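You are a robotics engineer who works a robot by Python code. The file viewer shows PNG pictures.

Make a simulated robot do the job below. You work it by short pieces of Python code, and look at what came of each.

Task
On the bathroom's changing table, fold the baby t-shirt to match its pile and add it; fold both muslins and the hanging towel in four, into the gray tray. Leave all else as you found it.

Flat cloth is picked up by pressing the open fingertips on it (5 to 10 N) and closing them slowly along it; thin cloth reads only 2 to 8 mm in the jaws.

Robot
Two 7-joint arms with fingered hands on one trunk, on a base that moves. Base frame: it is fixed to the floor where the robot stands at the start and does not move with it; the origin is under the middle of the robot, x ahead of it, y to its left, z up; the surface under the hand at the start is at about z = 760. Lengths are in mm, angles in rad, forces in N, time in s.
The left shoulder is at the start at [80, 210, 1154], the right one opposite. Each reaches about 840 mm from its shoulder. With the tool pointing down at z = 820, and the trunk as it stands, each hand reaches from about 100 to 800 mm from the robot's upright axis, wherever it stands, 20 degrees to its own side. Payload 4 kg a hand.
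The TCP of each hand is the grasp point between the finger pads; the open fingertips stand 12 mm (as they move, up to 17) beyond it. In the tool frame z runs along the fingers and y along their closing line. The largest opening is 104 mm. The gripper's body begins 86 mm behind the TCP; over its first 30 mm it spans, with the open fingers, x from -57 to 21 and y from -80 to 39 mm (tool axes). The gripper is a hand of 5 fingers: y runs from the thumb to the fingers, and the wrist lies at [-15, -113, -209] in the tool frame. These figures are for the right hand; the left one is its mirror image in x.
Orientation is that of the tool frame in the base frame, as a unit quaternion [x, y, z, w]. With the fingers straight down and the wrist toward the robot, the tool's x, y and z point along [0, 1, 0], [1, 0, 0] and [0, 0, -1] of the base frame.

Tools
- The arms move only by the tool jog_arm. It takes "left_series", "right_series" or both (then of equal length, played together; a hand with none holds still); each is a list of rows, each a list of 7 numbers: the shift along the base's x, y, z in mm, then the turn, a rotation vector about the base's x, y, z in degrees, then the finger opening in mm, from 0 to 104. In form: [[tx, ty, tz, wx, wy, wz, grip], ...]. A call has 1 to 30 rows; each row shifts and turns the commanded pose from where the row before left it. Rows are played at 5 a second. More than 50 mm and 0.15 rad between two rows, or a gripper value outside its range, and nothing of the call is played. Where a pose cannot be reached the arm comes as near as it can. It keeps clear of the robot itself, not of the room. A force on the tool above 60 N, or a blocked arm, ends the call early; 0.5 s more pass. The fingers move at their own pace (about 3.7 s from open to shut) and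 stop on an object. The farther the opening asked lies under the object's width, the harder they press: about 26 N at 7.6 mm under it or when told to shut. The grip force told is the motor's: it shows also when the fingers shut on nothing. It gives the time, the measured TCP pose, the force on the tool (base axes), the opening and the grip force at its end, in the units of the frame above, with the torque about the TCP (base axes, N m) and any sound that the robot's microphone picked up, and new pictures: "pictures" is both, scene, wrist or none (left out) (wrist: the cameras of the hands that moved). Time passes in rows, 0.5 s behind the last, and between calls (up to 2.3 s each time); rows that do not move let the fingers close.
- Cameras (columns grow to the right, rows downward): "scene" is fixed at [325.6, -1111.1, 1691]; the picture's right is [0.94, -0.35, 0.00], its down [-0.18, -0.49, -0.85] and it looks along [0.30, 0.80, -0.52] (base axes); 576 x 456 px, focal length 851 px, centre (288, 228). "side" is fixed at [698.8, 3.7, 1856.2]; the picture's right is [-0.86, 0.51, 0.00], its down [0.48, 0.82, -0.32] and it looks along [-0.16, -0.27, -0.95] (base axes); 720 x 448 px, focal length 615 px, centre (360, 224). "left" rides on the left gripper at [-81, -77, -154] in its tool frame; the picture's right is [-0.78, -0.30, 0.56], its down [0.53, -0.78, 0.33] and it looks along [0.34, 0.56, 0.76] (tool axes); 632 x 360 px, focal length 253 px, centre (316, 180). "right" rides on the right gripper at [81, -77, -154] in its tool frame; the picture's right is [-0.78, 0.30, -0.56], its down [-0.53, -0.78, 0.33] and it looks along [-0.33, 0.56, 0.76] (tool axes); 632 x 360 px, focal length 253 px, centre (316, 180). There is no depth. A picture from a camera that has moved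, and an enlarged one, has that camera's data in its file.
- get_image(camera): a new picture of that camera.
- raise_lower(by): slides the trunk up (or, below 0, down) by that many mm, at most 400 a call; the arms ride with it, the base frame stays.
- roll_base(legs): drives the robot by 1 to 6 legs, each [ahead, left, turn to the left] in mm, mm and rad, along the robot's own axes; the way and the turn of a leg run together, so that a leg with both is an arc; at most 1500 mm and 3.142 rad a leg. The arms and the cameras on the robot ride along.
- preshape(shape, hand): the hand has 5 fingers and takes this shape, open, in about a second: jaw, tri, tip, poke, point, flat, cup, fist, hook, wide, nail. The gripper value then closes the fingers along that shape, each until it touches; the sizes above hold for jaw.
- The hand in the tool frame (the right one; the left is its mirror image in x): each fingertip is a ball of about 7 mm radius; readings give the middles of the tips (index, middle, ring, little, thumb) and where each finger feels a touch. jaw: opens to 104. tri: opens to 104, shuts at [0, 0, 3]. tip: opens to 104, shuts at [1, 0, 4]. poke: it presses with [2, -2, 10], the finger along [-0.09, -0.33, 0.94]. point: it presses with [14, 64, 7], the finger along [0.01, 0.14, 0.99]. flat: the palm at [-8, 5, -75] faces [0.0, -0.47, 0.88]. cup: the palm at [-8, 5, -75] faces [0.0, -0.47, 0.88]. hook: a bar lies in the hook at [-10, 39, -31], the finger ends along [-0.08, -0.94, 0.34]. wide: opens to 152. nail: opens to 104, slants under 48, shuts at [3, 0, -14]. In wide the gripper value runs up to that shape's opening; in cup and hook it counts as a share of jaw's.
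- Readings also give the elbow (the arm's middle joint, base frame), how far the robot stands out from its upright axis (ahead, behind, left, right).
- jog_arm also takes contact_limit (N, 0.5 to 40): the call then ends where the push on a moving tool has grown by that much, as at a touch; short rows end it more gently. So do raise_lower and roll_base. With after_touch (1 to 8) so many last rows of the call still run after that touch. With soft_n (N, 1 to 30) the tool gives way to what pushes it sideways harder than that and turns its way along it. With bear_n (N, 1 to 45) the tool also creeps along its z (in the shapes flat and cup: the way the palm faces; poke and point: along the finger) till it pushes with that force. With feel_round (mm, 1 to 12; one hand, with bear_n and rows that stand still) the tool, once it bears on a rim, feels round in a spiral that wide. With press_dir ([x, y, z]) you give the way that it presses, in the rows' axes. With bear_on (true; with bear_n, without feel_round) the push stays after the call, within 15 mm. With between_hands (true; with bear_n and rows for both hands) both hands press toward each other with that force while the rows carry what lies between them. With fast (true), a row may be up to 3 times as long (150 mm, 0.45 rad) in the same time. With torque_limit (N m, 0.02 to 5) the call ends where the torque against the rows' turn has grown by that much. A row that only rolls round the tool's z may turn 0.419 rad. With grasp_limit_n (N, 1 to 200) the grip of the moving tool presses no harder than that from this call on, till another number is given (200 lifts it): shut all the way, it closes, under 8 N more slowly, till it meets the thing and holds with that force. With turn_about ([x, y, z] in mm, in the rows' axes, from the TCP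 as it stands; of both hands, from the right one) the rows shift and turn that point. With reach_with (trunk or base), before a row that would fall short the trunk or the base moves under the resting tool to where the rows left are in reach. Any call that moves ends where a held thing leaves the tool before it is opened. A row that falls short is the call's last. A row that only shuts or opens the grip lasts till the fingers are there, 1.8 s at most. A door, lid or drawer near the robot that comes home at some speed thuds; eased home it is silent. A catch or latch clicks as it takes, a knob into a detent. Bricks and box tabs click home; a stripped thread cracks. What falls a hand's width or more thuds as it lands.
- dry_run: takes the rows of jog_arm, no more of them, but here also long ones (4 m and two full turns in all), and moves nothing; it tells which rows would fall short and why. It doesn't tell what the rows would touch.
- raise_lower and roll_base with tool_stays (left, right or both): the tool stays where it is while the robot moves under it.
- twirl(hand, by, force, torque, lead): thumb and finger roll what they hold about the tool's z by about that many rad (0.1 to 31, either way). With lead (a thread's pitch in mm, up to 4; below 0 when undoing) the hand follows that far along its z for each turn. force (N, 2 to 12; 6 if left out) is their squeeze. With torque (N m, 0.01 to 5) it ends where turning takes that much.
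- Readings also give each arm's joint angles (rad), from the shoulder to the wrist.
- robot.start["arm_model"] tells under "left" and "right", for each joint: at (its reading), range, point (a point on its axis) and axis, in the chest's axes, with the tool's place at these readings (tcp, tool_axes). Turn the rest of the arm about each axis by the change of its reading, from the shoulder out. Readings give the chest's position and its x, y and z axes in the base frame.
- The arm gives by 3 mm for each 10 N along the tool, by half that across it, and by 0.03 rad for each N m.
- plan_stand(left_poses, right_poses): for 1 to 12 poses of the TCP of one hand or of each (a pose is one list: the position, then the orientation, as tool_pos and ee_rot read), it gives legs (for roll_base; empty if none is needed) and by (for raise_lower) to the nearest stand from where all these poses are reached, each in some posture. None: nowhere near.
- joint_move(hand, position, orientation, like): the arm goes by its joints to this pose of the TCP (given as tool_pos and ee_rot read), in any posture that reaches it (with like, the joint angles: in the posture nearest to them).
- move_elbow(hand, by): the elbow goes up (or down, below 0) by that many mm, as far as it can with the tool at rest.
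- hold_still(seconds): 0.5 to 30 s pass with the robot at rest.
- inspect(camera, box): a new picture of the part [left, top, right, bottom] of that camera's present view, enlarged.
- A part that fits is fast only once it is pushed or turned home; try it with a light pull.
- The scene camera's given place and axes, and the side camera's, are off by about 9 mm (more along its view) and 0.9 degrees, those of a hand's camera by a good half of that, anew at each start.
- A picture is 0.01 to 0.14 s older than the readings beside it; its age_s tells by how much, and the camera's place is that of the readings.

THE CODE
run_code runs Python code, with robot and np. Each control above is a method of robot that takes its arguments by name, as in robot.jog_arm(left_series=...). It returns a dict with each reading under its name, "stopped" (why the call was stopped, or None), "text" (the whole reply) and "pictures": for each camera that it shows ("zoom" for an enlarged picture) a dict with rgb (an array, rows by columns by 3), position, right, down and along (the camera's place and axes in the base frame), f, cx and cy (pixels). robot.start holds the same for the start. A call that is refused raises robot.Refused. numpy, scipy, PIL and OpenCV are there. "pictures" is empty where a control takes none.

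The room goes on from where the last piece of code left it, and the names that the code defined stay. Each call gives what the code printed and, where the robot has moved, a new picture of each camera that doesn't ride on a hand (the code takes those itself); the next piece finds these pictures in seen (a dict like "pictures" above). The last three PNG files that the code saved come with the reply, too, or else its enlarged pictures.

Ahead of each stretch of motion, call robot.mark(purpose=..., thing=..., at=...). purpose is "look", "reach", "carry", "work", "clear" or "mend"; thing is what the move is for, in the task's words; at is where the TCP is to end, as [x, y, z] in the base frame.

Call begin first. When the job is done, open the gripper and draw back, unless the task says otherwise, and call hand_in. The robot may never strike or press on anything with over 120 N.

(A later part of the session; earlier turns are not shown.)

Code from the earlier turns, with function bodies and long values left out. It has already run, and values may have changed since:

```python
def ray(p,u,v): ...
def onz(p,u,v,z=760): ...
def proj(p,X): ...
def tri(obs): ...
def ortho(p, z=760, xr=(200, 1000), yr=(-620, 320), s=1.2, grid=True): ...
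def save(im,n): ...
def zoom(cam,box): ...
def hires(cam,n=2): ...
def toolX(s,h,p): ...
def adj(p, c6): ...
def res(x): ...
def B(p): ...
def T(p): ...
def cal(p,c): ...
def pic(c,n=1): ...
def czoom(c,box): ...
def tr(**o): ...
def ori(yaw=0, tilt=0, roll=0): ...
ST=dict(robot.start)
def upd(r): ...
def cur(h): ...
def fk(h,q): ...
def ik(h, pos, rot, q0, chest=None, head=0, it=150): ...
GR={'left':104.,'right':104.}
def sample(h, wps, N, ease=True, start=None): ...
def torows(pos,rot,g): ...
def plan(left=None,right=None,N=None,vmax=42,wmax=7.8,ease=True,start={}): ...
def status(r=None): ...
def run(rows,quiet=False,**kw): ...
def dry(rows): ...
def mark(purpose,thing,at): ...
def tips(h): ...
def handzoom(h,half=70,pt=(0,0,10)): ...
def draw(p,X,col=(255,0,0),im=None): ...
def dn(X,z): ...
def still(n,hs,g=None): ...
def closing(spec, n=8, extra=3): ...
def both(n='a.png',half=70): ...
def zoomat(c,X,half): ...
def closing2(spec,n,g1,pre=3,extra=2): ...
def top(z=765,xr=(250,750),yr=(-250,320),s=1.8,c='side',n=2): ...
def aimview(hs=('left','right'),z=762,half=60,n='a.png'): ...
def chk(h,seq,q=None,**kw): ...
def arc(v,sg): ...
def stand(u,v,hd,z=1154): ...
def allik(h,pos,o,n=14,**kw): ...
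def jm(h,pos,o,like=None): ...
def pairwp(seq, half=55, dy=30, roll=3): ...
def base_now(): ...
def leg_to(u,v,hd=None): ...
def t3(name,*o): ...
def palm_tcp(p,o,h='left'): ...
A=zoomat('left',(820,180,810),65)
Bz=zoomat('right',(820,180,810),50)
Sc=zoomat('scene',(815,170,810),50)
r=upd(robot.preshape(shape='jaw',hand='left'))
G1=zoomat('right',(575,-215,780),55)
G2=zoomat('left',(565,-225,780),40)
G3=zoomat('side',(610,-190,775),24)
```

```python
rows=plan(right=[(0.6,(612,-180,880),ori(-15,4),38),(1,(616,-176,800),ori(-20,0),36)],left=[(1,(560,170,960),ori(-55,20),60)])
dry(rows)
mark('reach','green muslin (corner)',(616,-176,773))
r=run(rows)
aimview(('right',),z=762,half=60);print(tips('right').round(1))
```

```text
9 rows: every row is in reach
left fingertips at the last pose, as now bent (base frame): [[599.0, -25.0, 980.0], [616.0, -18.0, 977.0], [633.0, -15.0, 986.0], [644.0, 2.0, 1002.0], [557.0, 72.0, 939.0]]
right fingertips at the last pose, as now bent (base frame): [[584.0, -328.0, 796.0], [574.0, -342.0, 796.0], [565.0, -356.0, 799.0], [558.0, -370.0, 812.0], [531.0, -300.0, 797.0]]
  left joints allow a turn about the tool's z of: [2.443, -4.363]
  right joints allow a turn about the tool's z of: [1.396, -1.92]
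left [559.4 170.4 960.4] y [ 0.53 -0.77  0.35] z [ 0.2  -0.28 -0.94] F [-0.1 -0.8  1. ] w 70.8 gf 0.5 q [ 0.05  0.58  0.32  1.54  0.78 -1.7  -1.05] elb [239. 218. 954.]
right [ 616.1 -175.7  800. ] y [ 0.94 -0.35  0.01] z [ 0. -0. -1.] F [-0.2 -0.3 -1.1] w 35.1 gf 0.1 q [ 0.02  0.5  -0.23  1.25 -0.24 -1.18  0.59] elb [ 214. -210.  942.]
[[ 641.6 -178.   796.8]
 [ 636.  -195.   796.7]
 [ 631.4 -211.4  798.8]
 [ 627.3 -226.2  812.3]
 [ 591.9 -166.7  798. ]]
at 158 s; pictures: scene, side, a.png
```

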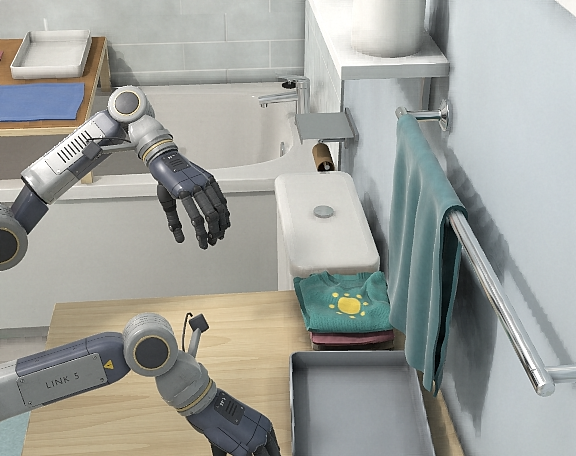

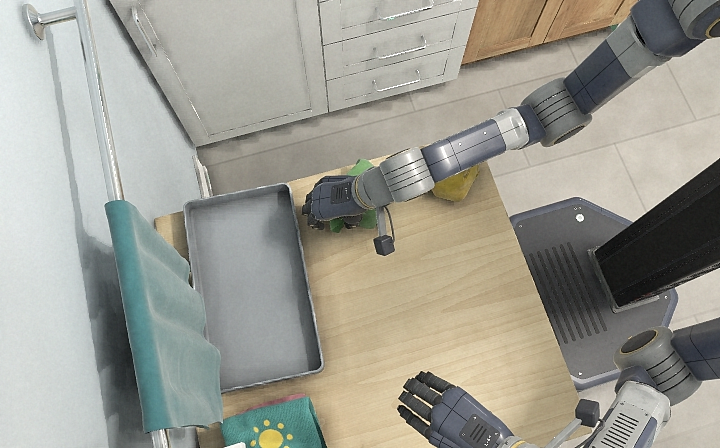

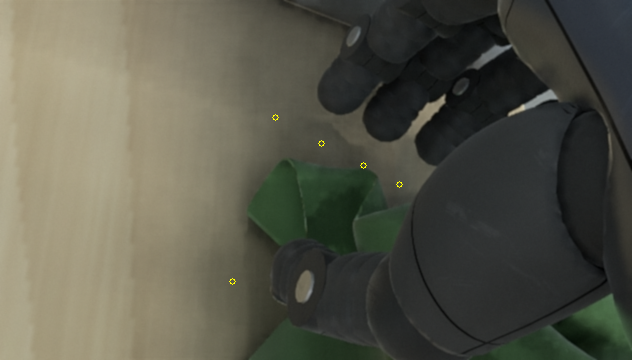

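```python
run(plan(right=[(1,(615,-179,775),None,None)],N=3),quiet=True)
mark('work','green muslin (pinch corner)',(615,-179,772))
r=run(closing2({'right':0},5,14,pre=2,extra=1),bear_n=4,quiet=True)
a=handzoom('right',40)['rgb']
r=run({'right':[[0,0,0,0,0,0,g] for g in (8,2,2,2)]})
print(ST['right_fingertips'])
save(np.vstack([a,handzoom('right',40)['rgb']]),'a.png')
```

```text
left_mean force: [-1.0, -0.75, 0.55]
  right_mean force: [-0.28, -0.16, 3.64]
  right_touch: [[10.0, 8.7, 11.3], -, -, -, -]
  right joints allow a turn about the tool's z of: [1.396, -1.92]
left [559.8 170.1 960.4] y [ 0.54 -0.77  0.35] z [ 0.2  -0.28 -0.94] F [-0.8 -0.9  0.6] w 58.8 gf 0.0 q [ 0.05  0.58  0.32  1.53  0.78 -1.7  -1.05] elb [239. 218. 954.]
right [ 615.6 -179.5  771.1] y [ 0.94 -0.35  0.01] z [ 0. -0. -1.] F [-0.2 -1.7  4.8] w 6.3 gf 11.9 q [ 0.02  0.48 -0.23  1.18 -0.26 -1.09  0.61] elb [ 208. -211.  939.]
[[5.9, 8.2, 3.5], [-10.2, 7.3, 3.0], [-27.7, 6.2, 0.9], [-42.9, 6.2, -12.2], [1.7, -3.6, 1.7]]
at 163 s; pictures: scene, side, a.png
```

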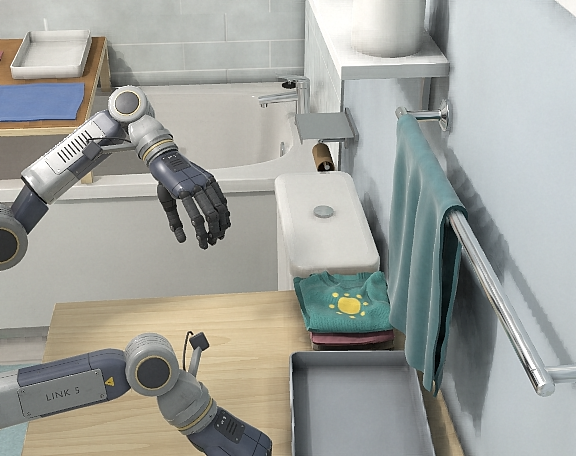

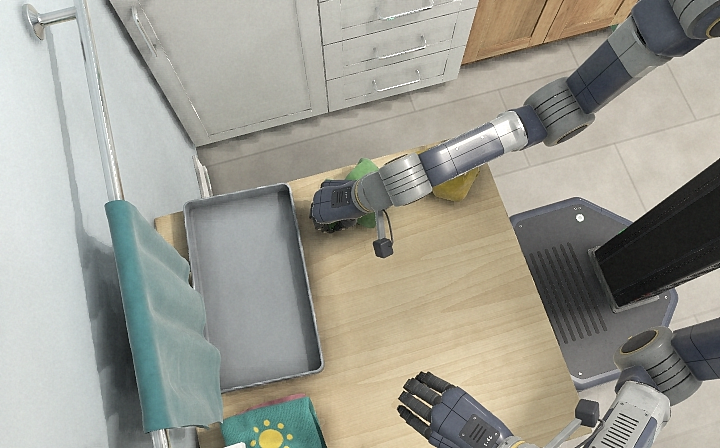

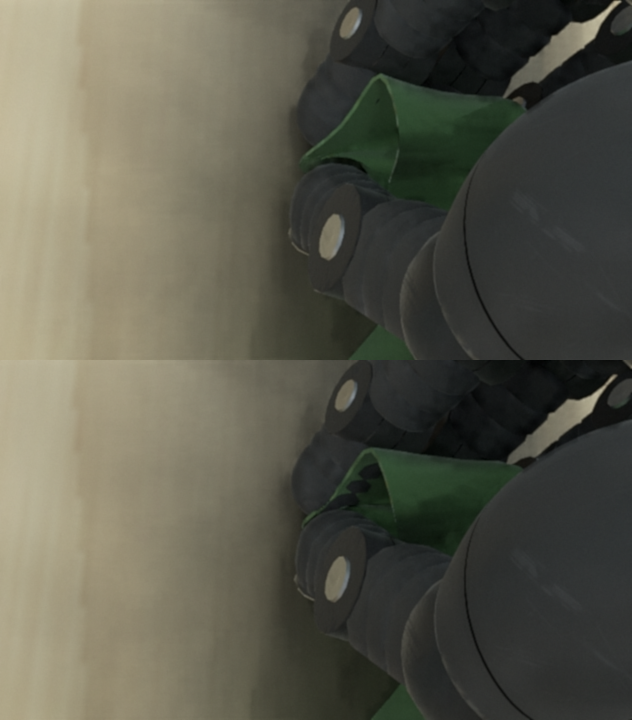

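```python
mark('carry','green muslin (lift to hang)',(520,-40,1160))
rows=plan(right=[(0.2,(610,-160,840),ori(-15,2),None),(0.6,(560,-85,1010),ori(8,14),None),(1,(520,-40,1160),ori(25,25),None)],N=18)
dry(rows);r=run(rows)
save(pic('left',2)['rgb'],'a.png');save(zoomat('scene',(520,-40,980),150)['rgb'],'b.png');save(pic('right',2)['rgb'],'c.png')
```

```text
18 rows: every row is in reach
right fingertips at the last pose, as now bent (base frame): [[502.0, -154.0, 1157.0], [505.0, -171.0, 1157.0], [506.0, -188.0, 1158.0], [505.0, -203.0, 1170.0], [491.0, -161.0, 1154.0]]
  right joints allow a turn about the tool's z of: [2.618, -3.142]
left [559.9 170.4 960.3] y [ 0.54 -0.77  0.35] z [ 0.2  -0.28 -0.94] F [-1.  -1.   0.4] w 58.8 gf 0.0 q [ 0.05  0.58  0.32  1.54  0.78 -1.7  -1.04] elb [239. 218. 954.]
right [ 519.2  -39.5 1157. ] y [0.82 0.39 0.42] z [ 0.38  0.18 -0.91] F [ 0.4 -0.4 -0.6] w 4.8 gf 12.0 q [-0.06  0.88 -0.23  2.03  0.3  -1.78  0.11] elb [ 308. -196. 1009.]
at 170 s; pictures: scene, side, a.png, b.png, c.png
```

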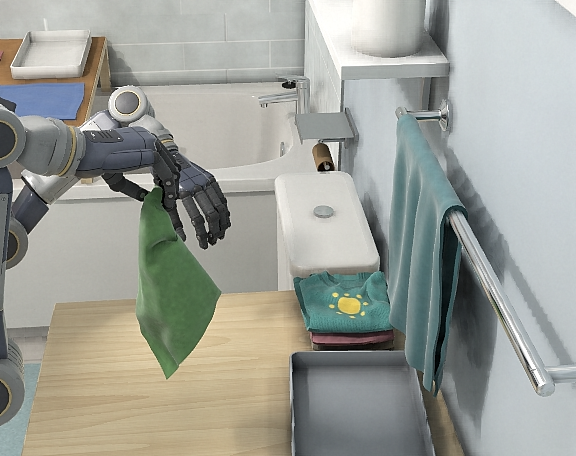

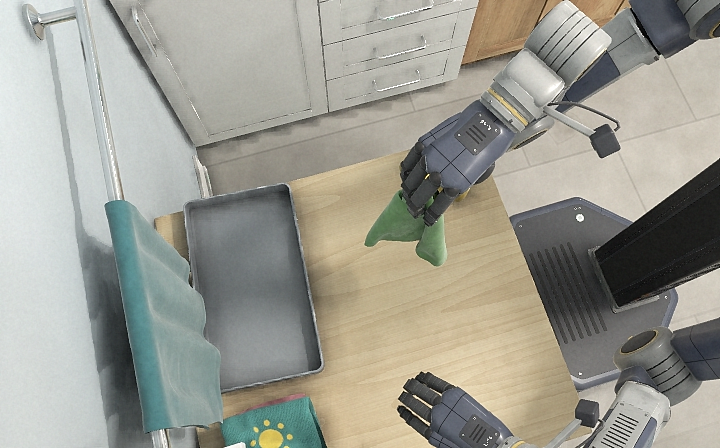

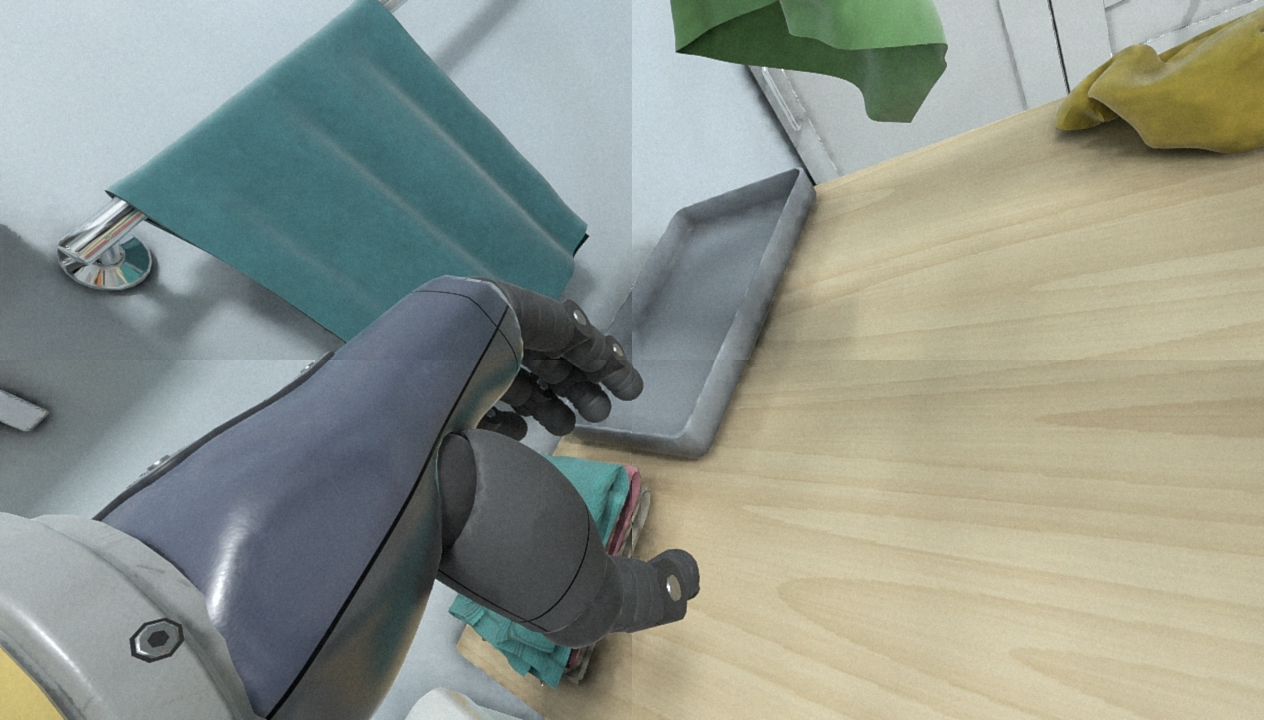

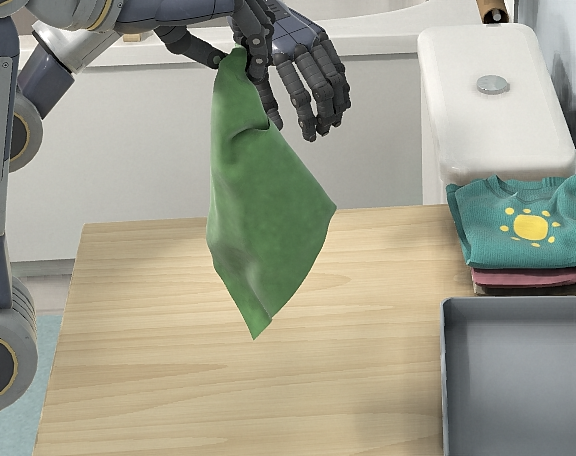

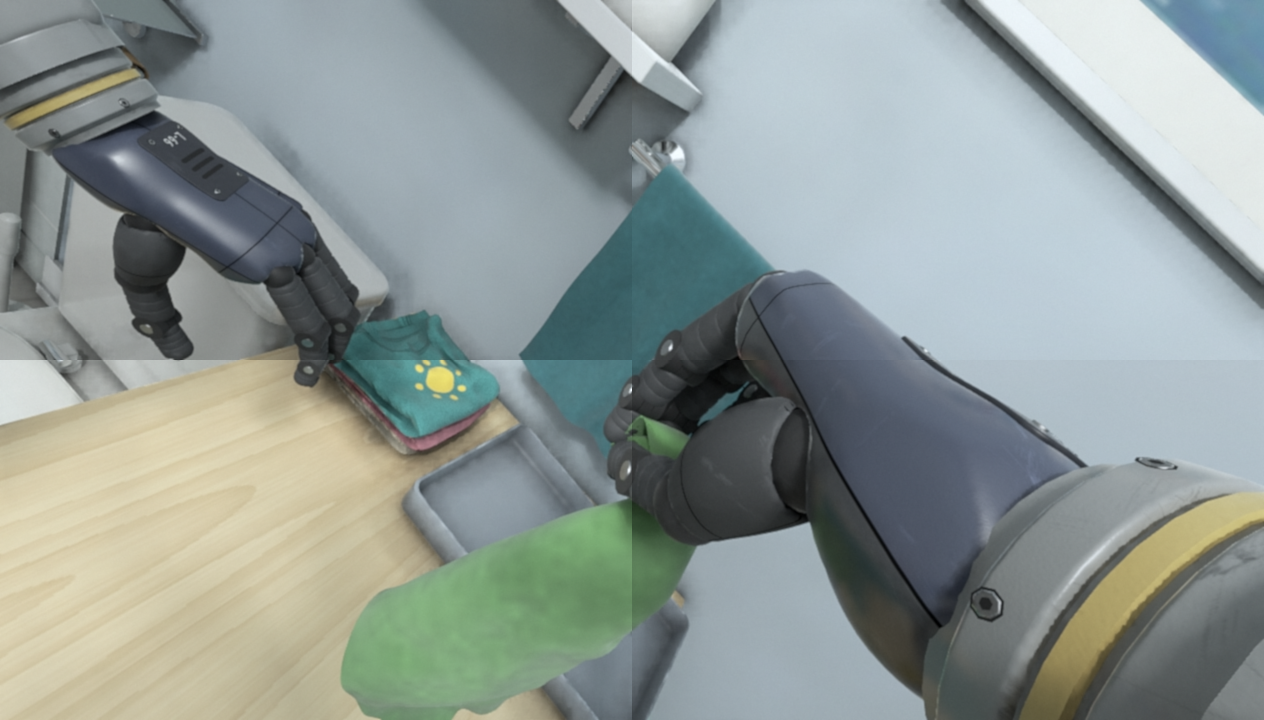

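```python
Lh=pic('left',2);Sc=zoomat('scene',(520,-40,980),150);Sd=zoomat('side',(530,-30,980),65)
t3('B',(Lh,677,52),(Sc,336,208),(pic('side'),364,245))
t3('C',(Lh,911,122),(Sc,253,339))
save(Sd['rgb'],'a.png');save(czoom('left',[320,0,500,102])['rgb'],'b.png');save(zoomat('scene',(530,-40,990),100)['rgb'],'c.png')
```

```text
B [ 597.  -62. 1017.] [[np.float64(3.0), np.float64(-1.0)], [np.float64(1.0), np.float64(-1.0)], [np.float64(-0.0), np.float64(0.0)]]
C [516. -96. 901.] [[np.float64(-1.0), np.float64(0.0)], [np.float64(-1.0), np.float64(0.0)]]
at 170 s; pictures: a.png, b.png, c.png
```

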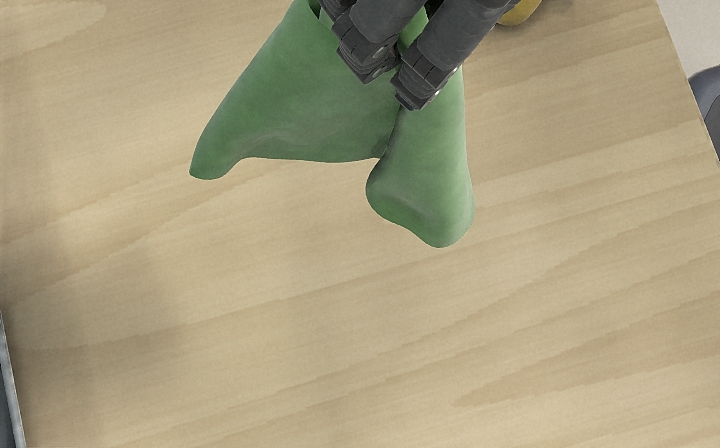

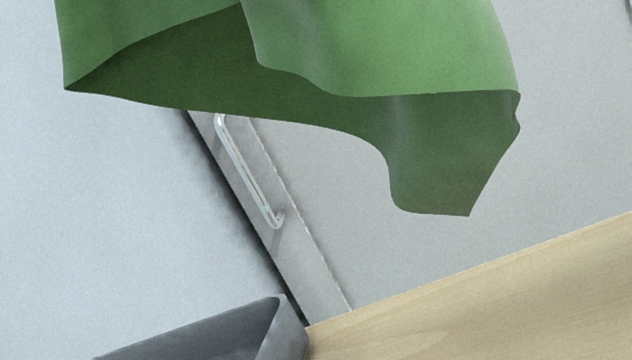

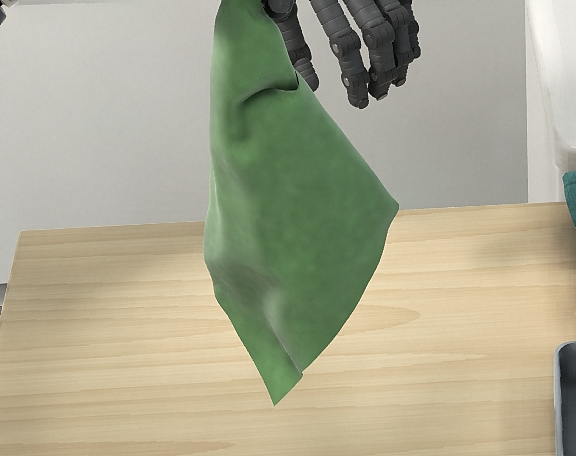

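```python
mark('work','green muslin (spread it out)',(490,-95,795))
rows=plan(right=[(0.3,(495,150,1085),ori(35,22),None),(0.45,(490,150,1015),ori(38,20),None),(0.72,(490,35,895),ori(42,15),None),(1,(490,-95,800),ori(45,10),None)],
          left=[(0.25,(520,330,950),ori(-55,10),44),(0.7,(510,330,930),ori(-60,5),40),(1,(495,240,900),ori(-70,0),36)],N=26)
dry(rows);r=run(rows)
save(top(765,(280,720),(-220,300),2),'a.png');save(zoomat('scene',(490,20,780),100)['rgb'],'b.png');save(pic('left',2)['rgb'],'c.png')
```

```text
26 rows: every row is in reach
left fingertips at the last pose, as now bent (base frame): [[536.0, 78.0, 896.0], [553.0, 80.0, 896.0], [569.0, 81.0, 900.0], [585.0, 81.0, 912.0], [534.0, 153.0, 897.0]]
right fingertips at the last pose, as now bent (base frame): [[457.0, -199.0, 797.0], [466.0, -214.0, 798.0], [472.0, -230.0, 799.0], [479.0, -244.0, 812.0], [450.0, -211.0, 798.0]]
  left joints allow a turn about the tool's z of: [2.269, -4.712]
  right joints allow a turn about the tool's z of: [4.014, -2.967]
left [495.2 240.  899.8] y [ 0.34 -0.94 -0.  ] z [-0.01  0.   -1.  ] F [-1.2  1.   0.5] w 37.2 gf 0.1 q [ 0.28  0.58  0.09  1.48  0.65 -1.97 -1.28] elb [232. 255. 953.]
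right [489.7 -95.5 800. ] y [0.69 0.7  0.18] z [ 0.12  0.13 -0.98] F [-0.9 -0.5 -0.3] w 4.8 gf 12.0 q [ 0.26  0.11 -0.25  1.64  0.64 -1.17 -0.87] elb [ 101. -212.  914.]
at 175 s; pictures: scene, side, a.png, b.png, c.png
```

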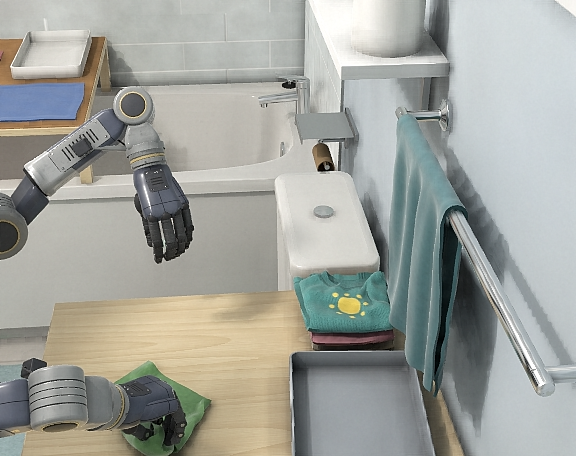

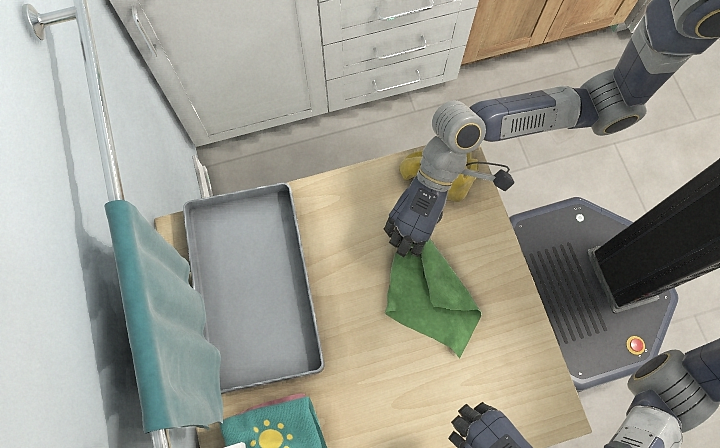

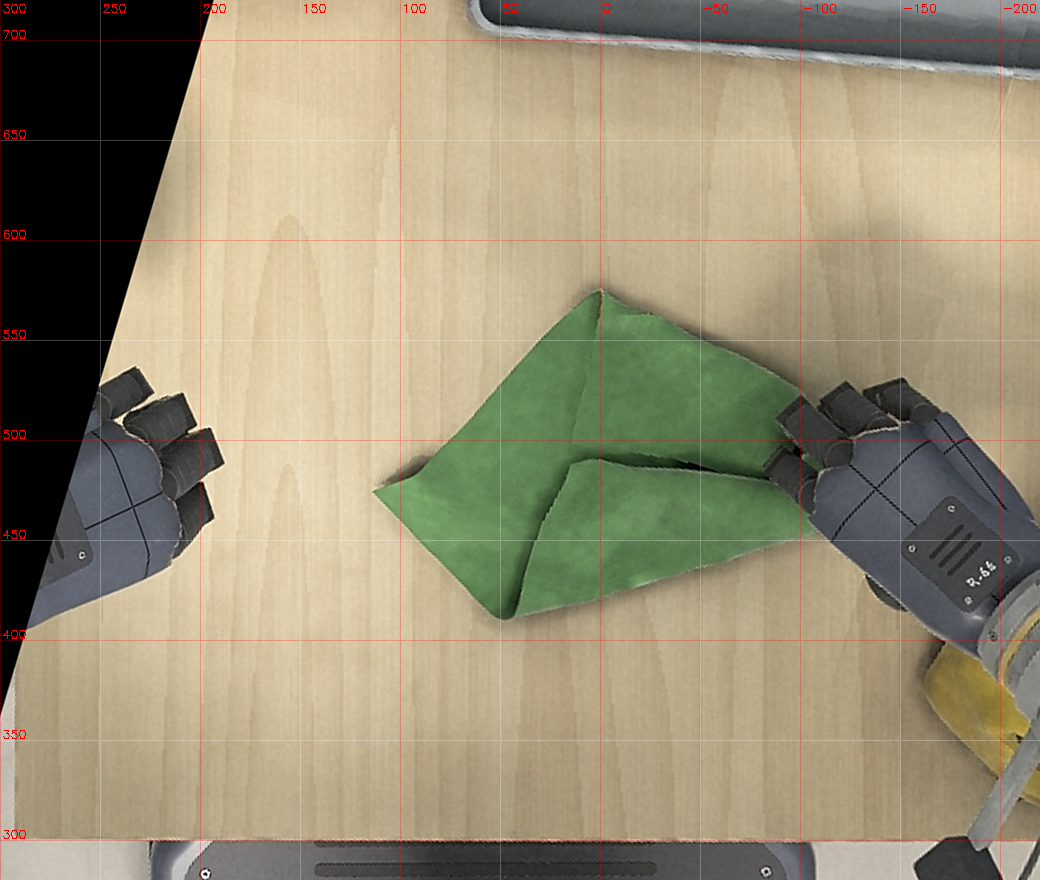

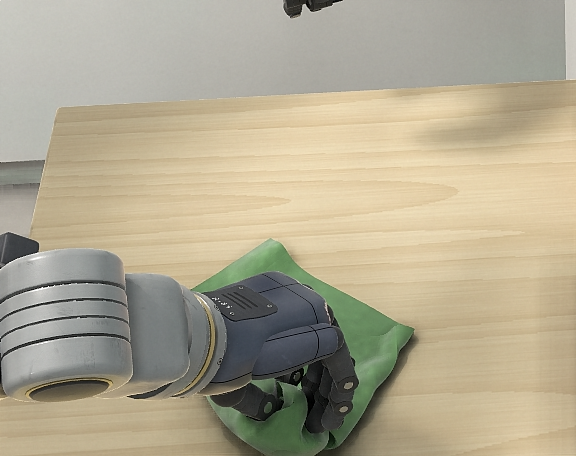

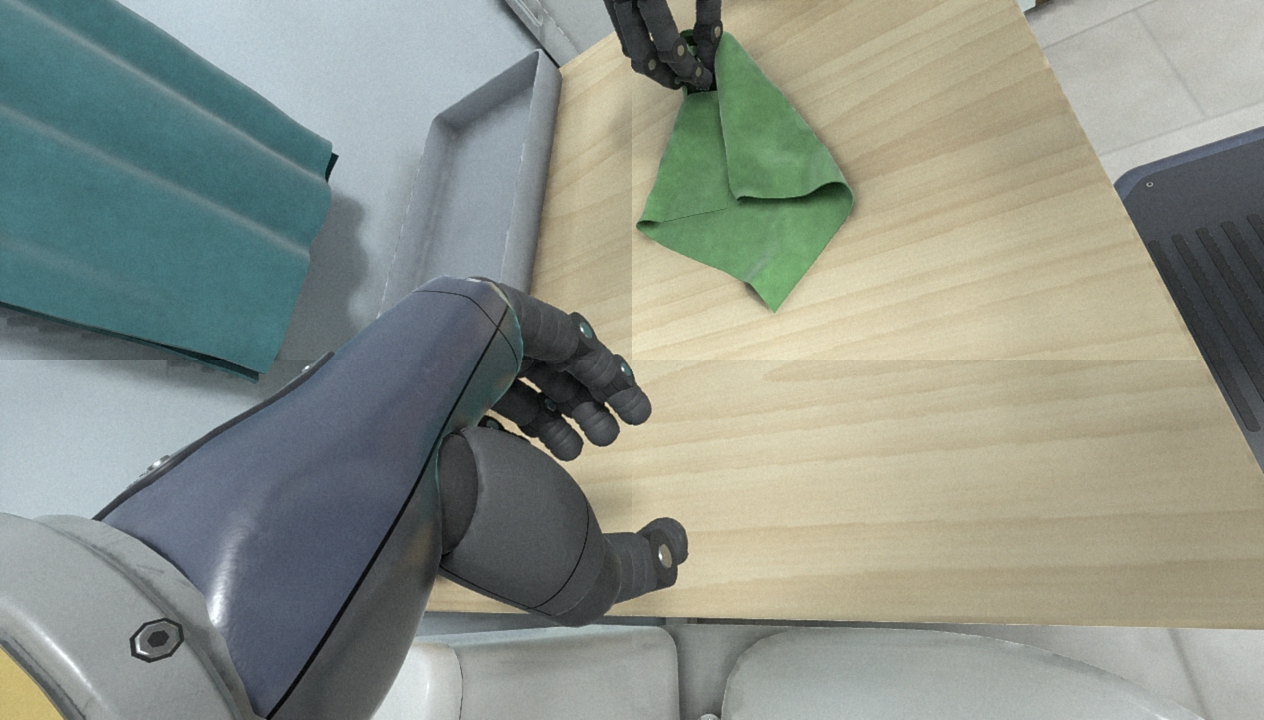

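```python
mark('reach','green muslin (free corner)',(479,84,772))
rows=plan(left=[(0.65,(481,105,830),ori(-80,0),31),(1,(479,84,790),ori(-82,1),30)],
          right=[(0.35,(490,-96,804),None,26),(0.7,(490,-110,860),None,32),(1,(470,-170,900),ori(45,6),34)],N=12)
dry(rows);r=run(rows)
aimview(('left',),z=761,half=55);print(tips('left').round(1))
save(top(763,(280,720),(-220,300),2),'b.png')
```

```text
12 rows: every row is in reach
left fingertips at the last pose, as now bent (base frame): [[477.0, -56.0, 787.0], [494.0, -58.0, 788.0], [510.0, -61.0, 791.0], [524.0, -64.0, 803.0], [488.0, -5.0, 787.0]]
right fingertips at the last pose, as now bent (base frame): [[420.0, -267.0, 897.0], [429.0, -282.0, 898.0], [435.0, -298.0, 899.0], [442.0, -311.0, 912.0], [413.0, -279.0, 898.0]]
  left joints allow a turn about the tool's z of: [2.269, -4.363]
  right joints allow a turn about the tool's z of: [1.92, -2.967]
left [478.5  83.9 790.1] y [ 0.14 -0.99  0.02] z [ 0.   -0.02 -1.  ] F [-0.5 -0.2  1.8] w 30.4 gf 0.0 q [-0.    0.38 -0.04  1.36  0.67 -1.58 -1.32] elb [182. 217. 929.]
right [ 469.6 -170.5  899.6] y [0.71 0.7  0.1 ] z [ 0.08  0.07 -0.99] F [0.1 0.1 0.4] w 32.9 gf 0.0 q [ 0.38  0.27 -0.16  1.87  0.65 -1.64 -0.78] elb [ 143. -228.  920.]
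[[475.4  61.1 786.8]
 [493.1  63.3 786.3]
 [508.3  64.2 791.3]
 [525.   66.2 803.1]
 [474.5 106.5 786.7]]
at 178 s; pictures: scene, side, a.png, b.png
```

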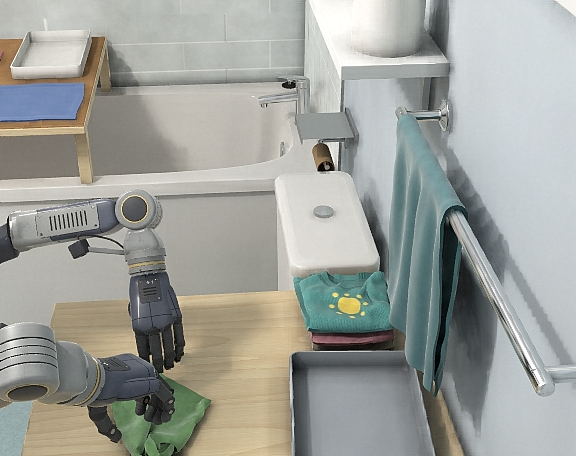

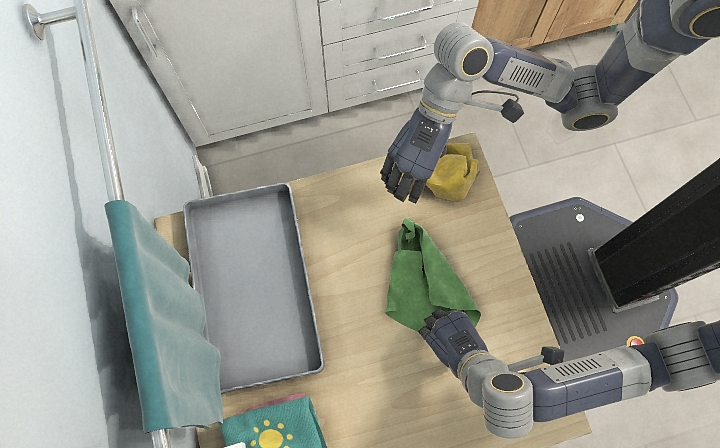

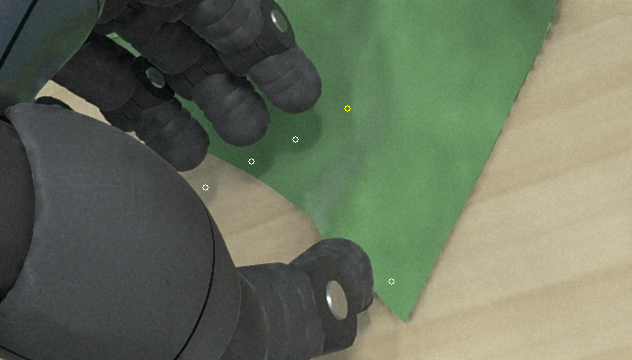

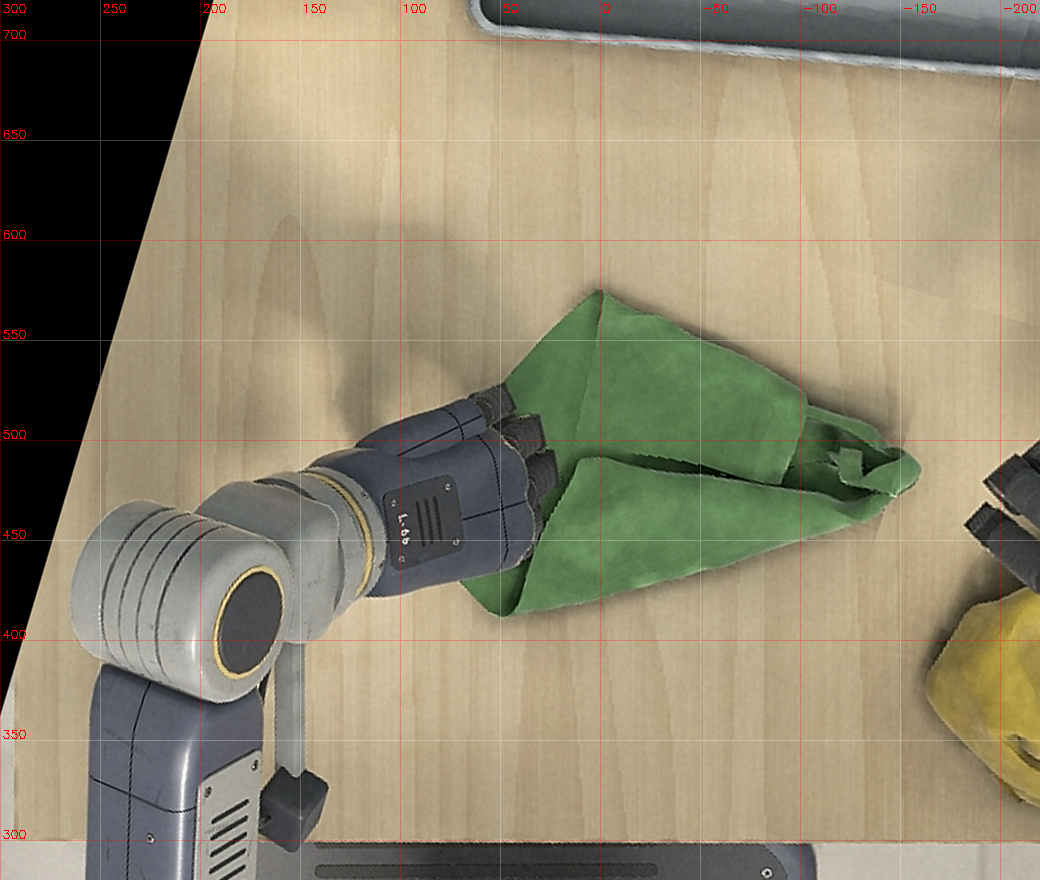

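```python
def pinch(tg,shift,mid=13,bear=6,fin=2,look=True,n=5):
    # tg: hand->(pos,ori); shift: hand->mm along tool y
    run(plan(**{h:[(1,p,o,None)] for h,(p,o) in tg.items()},N=2),quiet=True)
    r=run(closing2(shift,n,mid,pre=2,extra=1),bear_n=bear,quiet=True)
    if r['stopped']: print(r['stopped'])
    ims=[handzoom(h,40)['rgb'] for h in tg]
    print({h:(cur(h)[0].round(1),ST[h+'_gripper_width'],ST[h+'_gripper_force']) for h in tg})
    return ims
def grip(hs,fin=2):
    r=run({h:[[0,0,0,0,0,0,float(g)] for g in ((GR[h]+fin)/2,fin,fin,fin)] for h in hs})
    for h in hs: print(h,ST[h+'_fingertips'])
    return [handzoom(h,40)['rgb'] for h in hs]
mark('work','green muslin (pinch corner)',(480,76,772))
ims=pinch({'left':((479,84,775),None)},{'left':8})
save(np.vstack(ims),'a.png')
```

```text
{'left': (array([480.9,  75.4, 770.2]), 14.8, 10.1)}
at 181 s; pictures: scene, side, a.png
```

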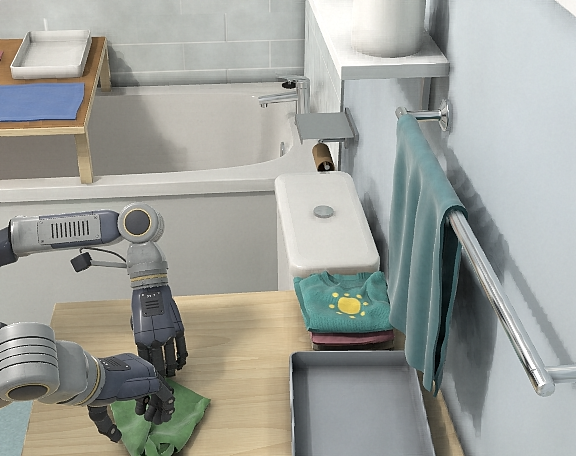

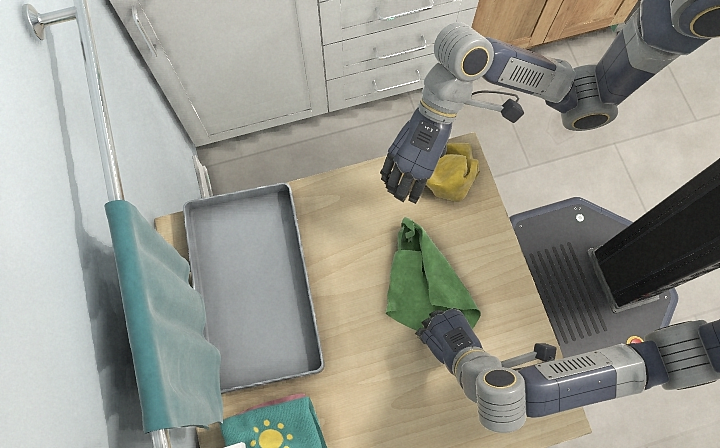

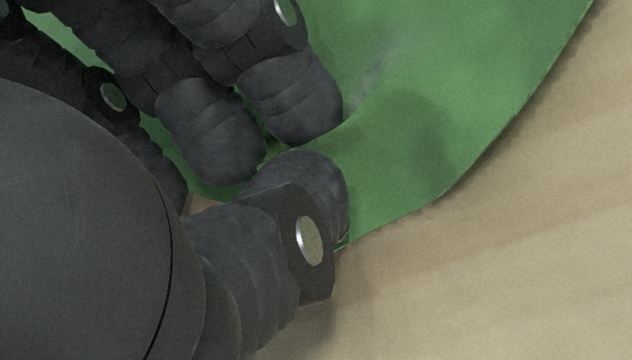

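```python
print(ST['left_fingertips'])
save(zoomat('right',cur('left')[0],30)['rgb'],'a.png');save(zoomat('scene',cur('left')[0],38)['rgb'],'b.png');save(handzoom('left',30)['rgb'],'c.png')
```

```text
[[-5.9, 9.6, 1.3], [11.0, 12.0, 2.3], [27.3, 9.7, 0.6], [43.4, 11.9, -11.2], [-1.0, -5.3, -0.1]]
at 181 s; pictures: a.png, b.png, c.png
```

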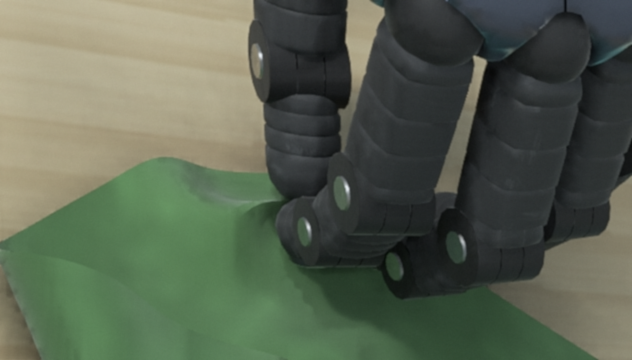

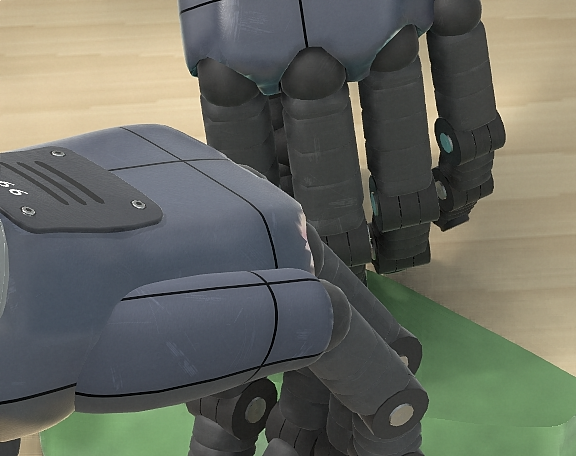

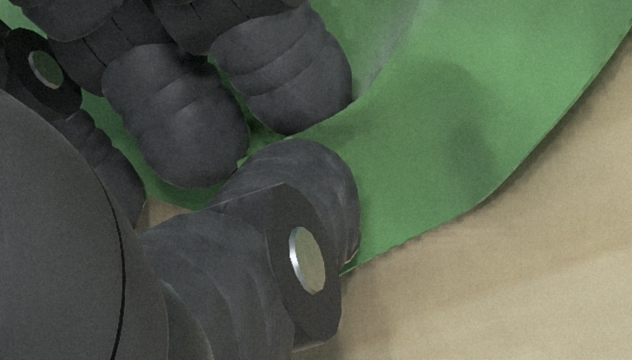

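```python
ims=grip(['left'])
mark('carry','green muslin (lift by corner)',(480,70,1150))
r=run(plan(left=[(1,(481,72,825),ori(-80,3),None)],N=5))
print(ST['left_fingertips'])
save(np.vstack(ims+[handzoom('left',60)['rgb']]),'a.png')
```

```text
left_mean force: [-0.68, 0.31, 7.69]
  right_mean force: [-0.05, 0.14, 0.28]
  left joints allow a turn about the tool's z of: [2.094, -4.189]
left [481.1  75.2 771.2] y [ 0.15 -0.99  0.02] z [ 0.01 -0.02 -1.  ] F [-0.   0.5  9. ] w 7.3 gf 11.7 q [-0.02  0.38 -0.05  1.3   0.67 -1.52 -1.34] elb [181. 216. 928.]
right [ 469.6 -170.4  899.9] y [0.71 0.7  0.1 ] z [ 0.08  0.07 -0.99] F [-0.1  0.3  0.2] w 32.9 gf 0.0 q [ 0.38  0.27 -0.16  1.87  0.65 -1.64 -0.78] elb [ 143. -228.  920.]
left [[-6.4, 8.4, 3.1], [11.3, 8.4, 2.9], [26.7, 7.7, 0.1], [41.3, 7.9, -11.5], [-0.9, -5.6, 0.1]]
  left joints allow a turn about the tool's z of: [2.269, -4.363]
left [479.9  73.  822. ] y [ 0.17 -0.99  0.05] z [ 0.01 -0.05 -1.  ] F [-0.3 -0.4 -0.8] w 2.4 gf 11.9 q [-0.02  0.4  -0.04  1.43  0.69 -1.62 -1.23] elb [188. 216. 930.]
right [ 469.8 -170.2  899.9] y [0.71 0.7  0.1 ] z [ 0.08  0.07 -0.99] F [ 0.3 -0.   0.1] w 32.9 gf 0.0 q [ 0.38  0.27 -0.16  1.87  0.65 -1.64 -0.78] elb [ 143. -228.  920.]
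[[-7.1, 10.2, 4.6], [11.0, 5.6, 2.4], [27.5, 3.0, 0.2], [42.9, 5.0, -11.7], [-0.3, -3.1, 1.4]]
at 184 s; pictures: scene, side, a.png
```

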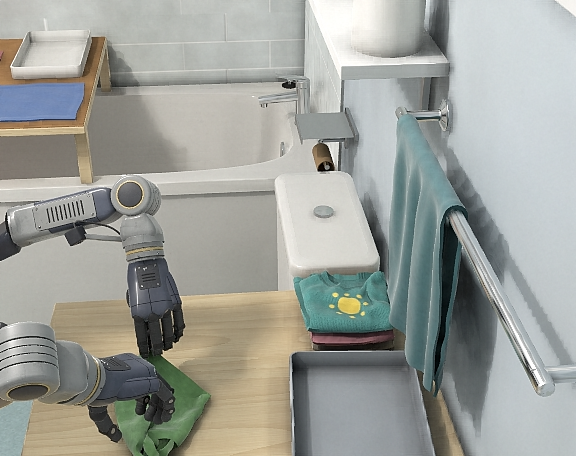

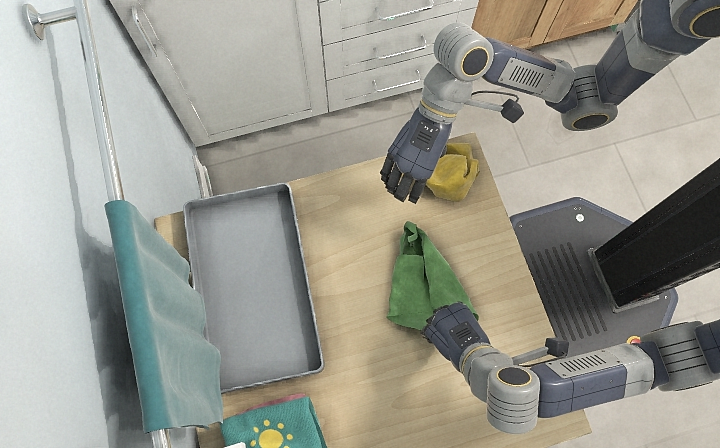

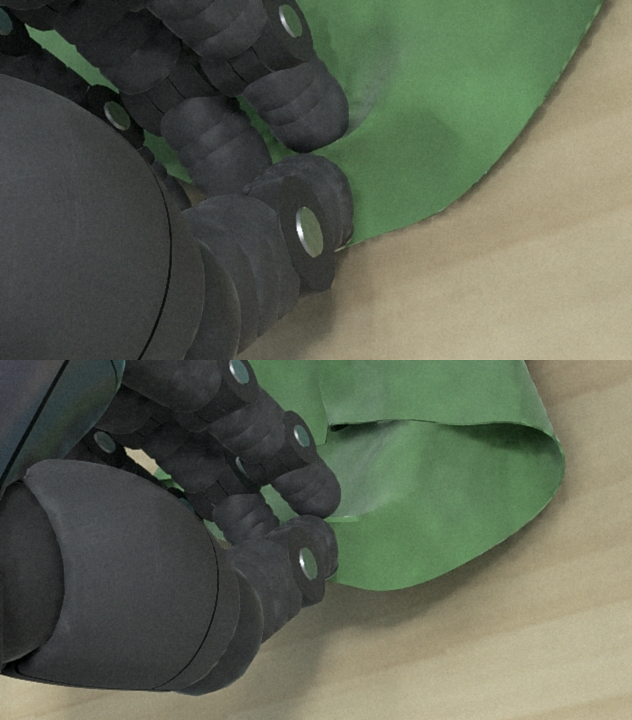

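```python
rows=plan(left=[(0.5,(495,40,1010),ori(-60,12),None),(1,(510,10,1185),ori(-45,25),None)],right=[(1,(470,-175,930),ori(50,25),None)],N=14)
dry(rows);r=run(rows)
Rh=pic('right',2);Sc=zoomat('scene',(510,10,1000),150);Sd=zoomat('side',(510,10,980),70)
save(Rh['rgb'],'a.png');save(Sc['rgb'],'b.png');save(Sd['rgb'],'c.png')
```

```text
14 rows: every row is in reach
left fingertips at the last pose, as now bent (base frame): [[498.0, -125.0, 1185.0], [510.0, -111.0, 1184.0], [522.0, -100.0, 1185.0], [534.0, -89.0, 1197.0], [496.0, -110.0, 1182.0]]
right fingertips at the last pose, as now bent (base frame): [[430.0, -263.0, 936.0], [440.0, -276.0, 936.0], [450.0, -290.0, 940.0], [455.0, -305.0, 952.0], [398.0, -294.0, 917.0]]
  left joints allow a turn about the tool's z of: [2.618, -2.618]
  right joints allow a turn about the tool's z of: [2.269, -2.967]
left [ 510.1    9.9 1183.7] y [ 0.64 -0.64  0.43] z [ 0.3 -0.3 -0.9] F [-0.9  0.2 -0.1] w 2.4 gf 12.0 q [-0.22  0.98  0.02  1.89  0.51 -1.83 -0.17] elb [ 322.  164. 1031.]
right [ 470.3 -175.1  929.9] y [0.58 0.7  0.42] z [ 0.27  0.33 -0.91] F [-0.9 -1.1  0. ] w 32.9 gf 0.1 q [ 0.48  0.2  -0.04  1.85  1.04 -1.59 -1.03] elb [ 125. -223.  916.]
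at 189 s; pictures: scene, side, a.png, b.png, c.png
```

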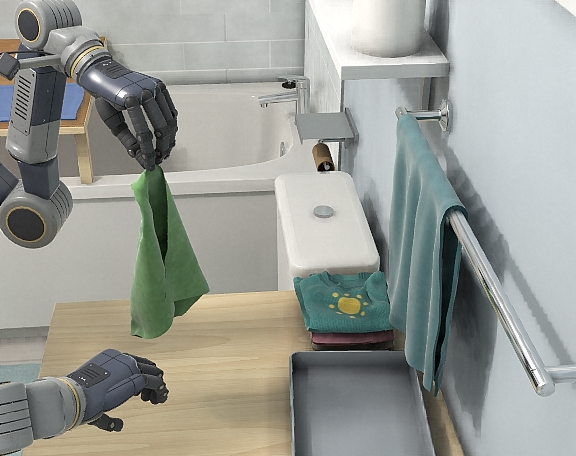

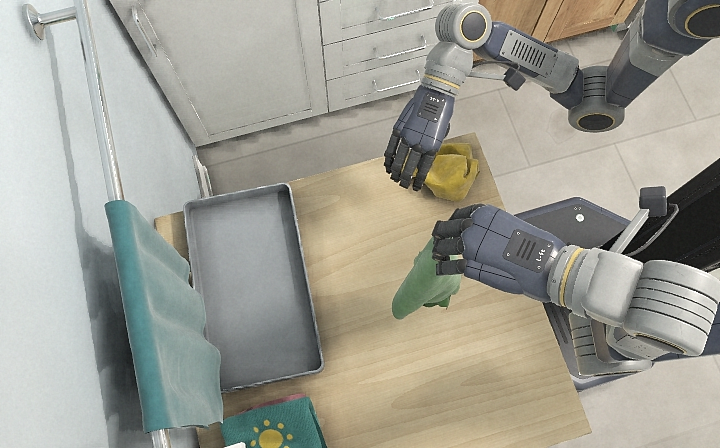

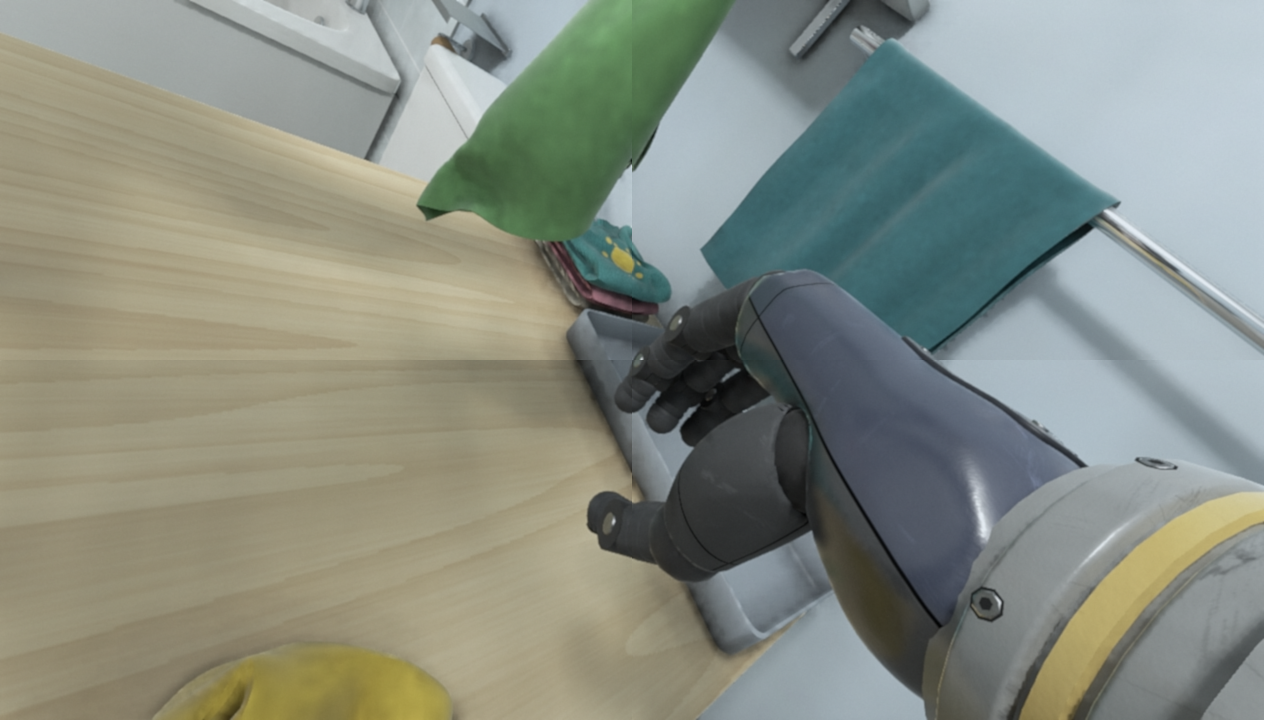

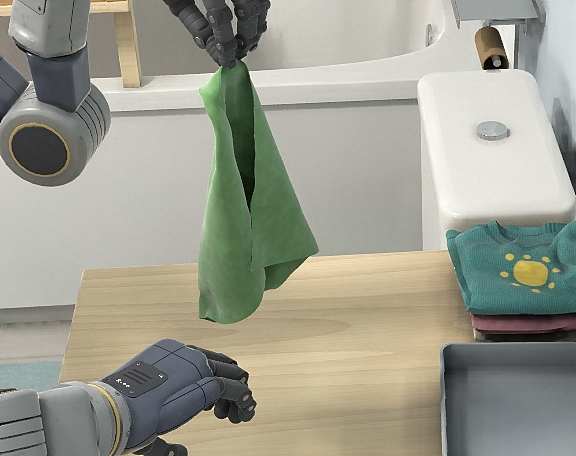

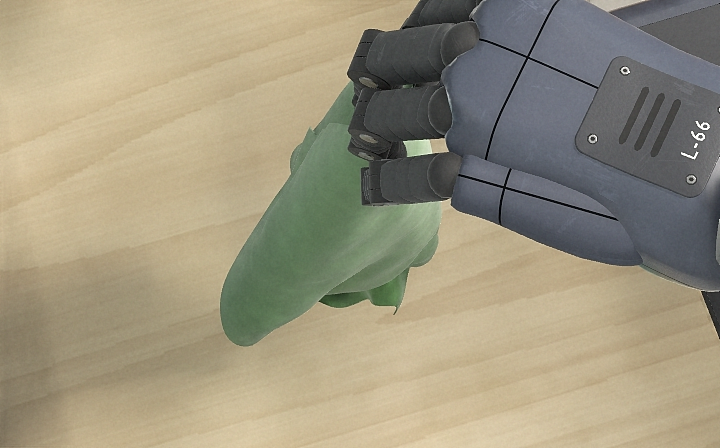

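```python
t3('low',(Rh,417,206),(Sc,200,318));t3('side',(Sc,318,252),(Sd,245,345))
a=zoomat('scene',(520,10,1000),85);b=czoom('right',[180,0,400,125]);c=zoomat('left',(515,10,1050),110)
save(a['rgb'],'a.png');save(b['rgb'],'b.png');save(c['rgb'],'c.png')
```

```text
low [462.  16. 891.] [[np.float64(-0.0), np.float64(-0.0)], [np.float64(0.0), np.float64(0.0)]]
side [577.  43. 944.] [[np.float64(-4.0), np.float64(-0.0)], [np.float64(-7.0), np.float64(2.0)]]
at 189 s; pictures: a.png, b.png, c.png
```

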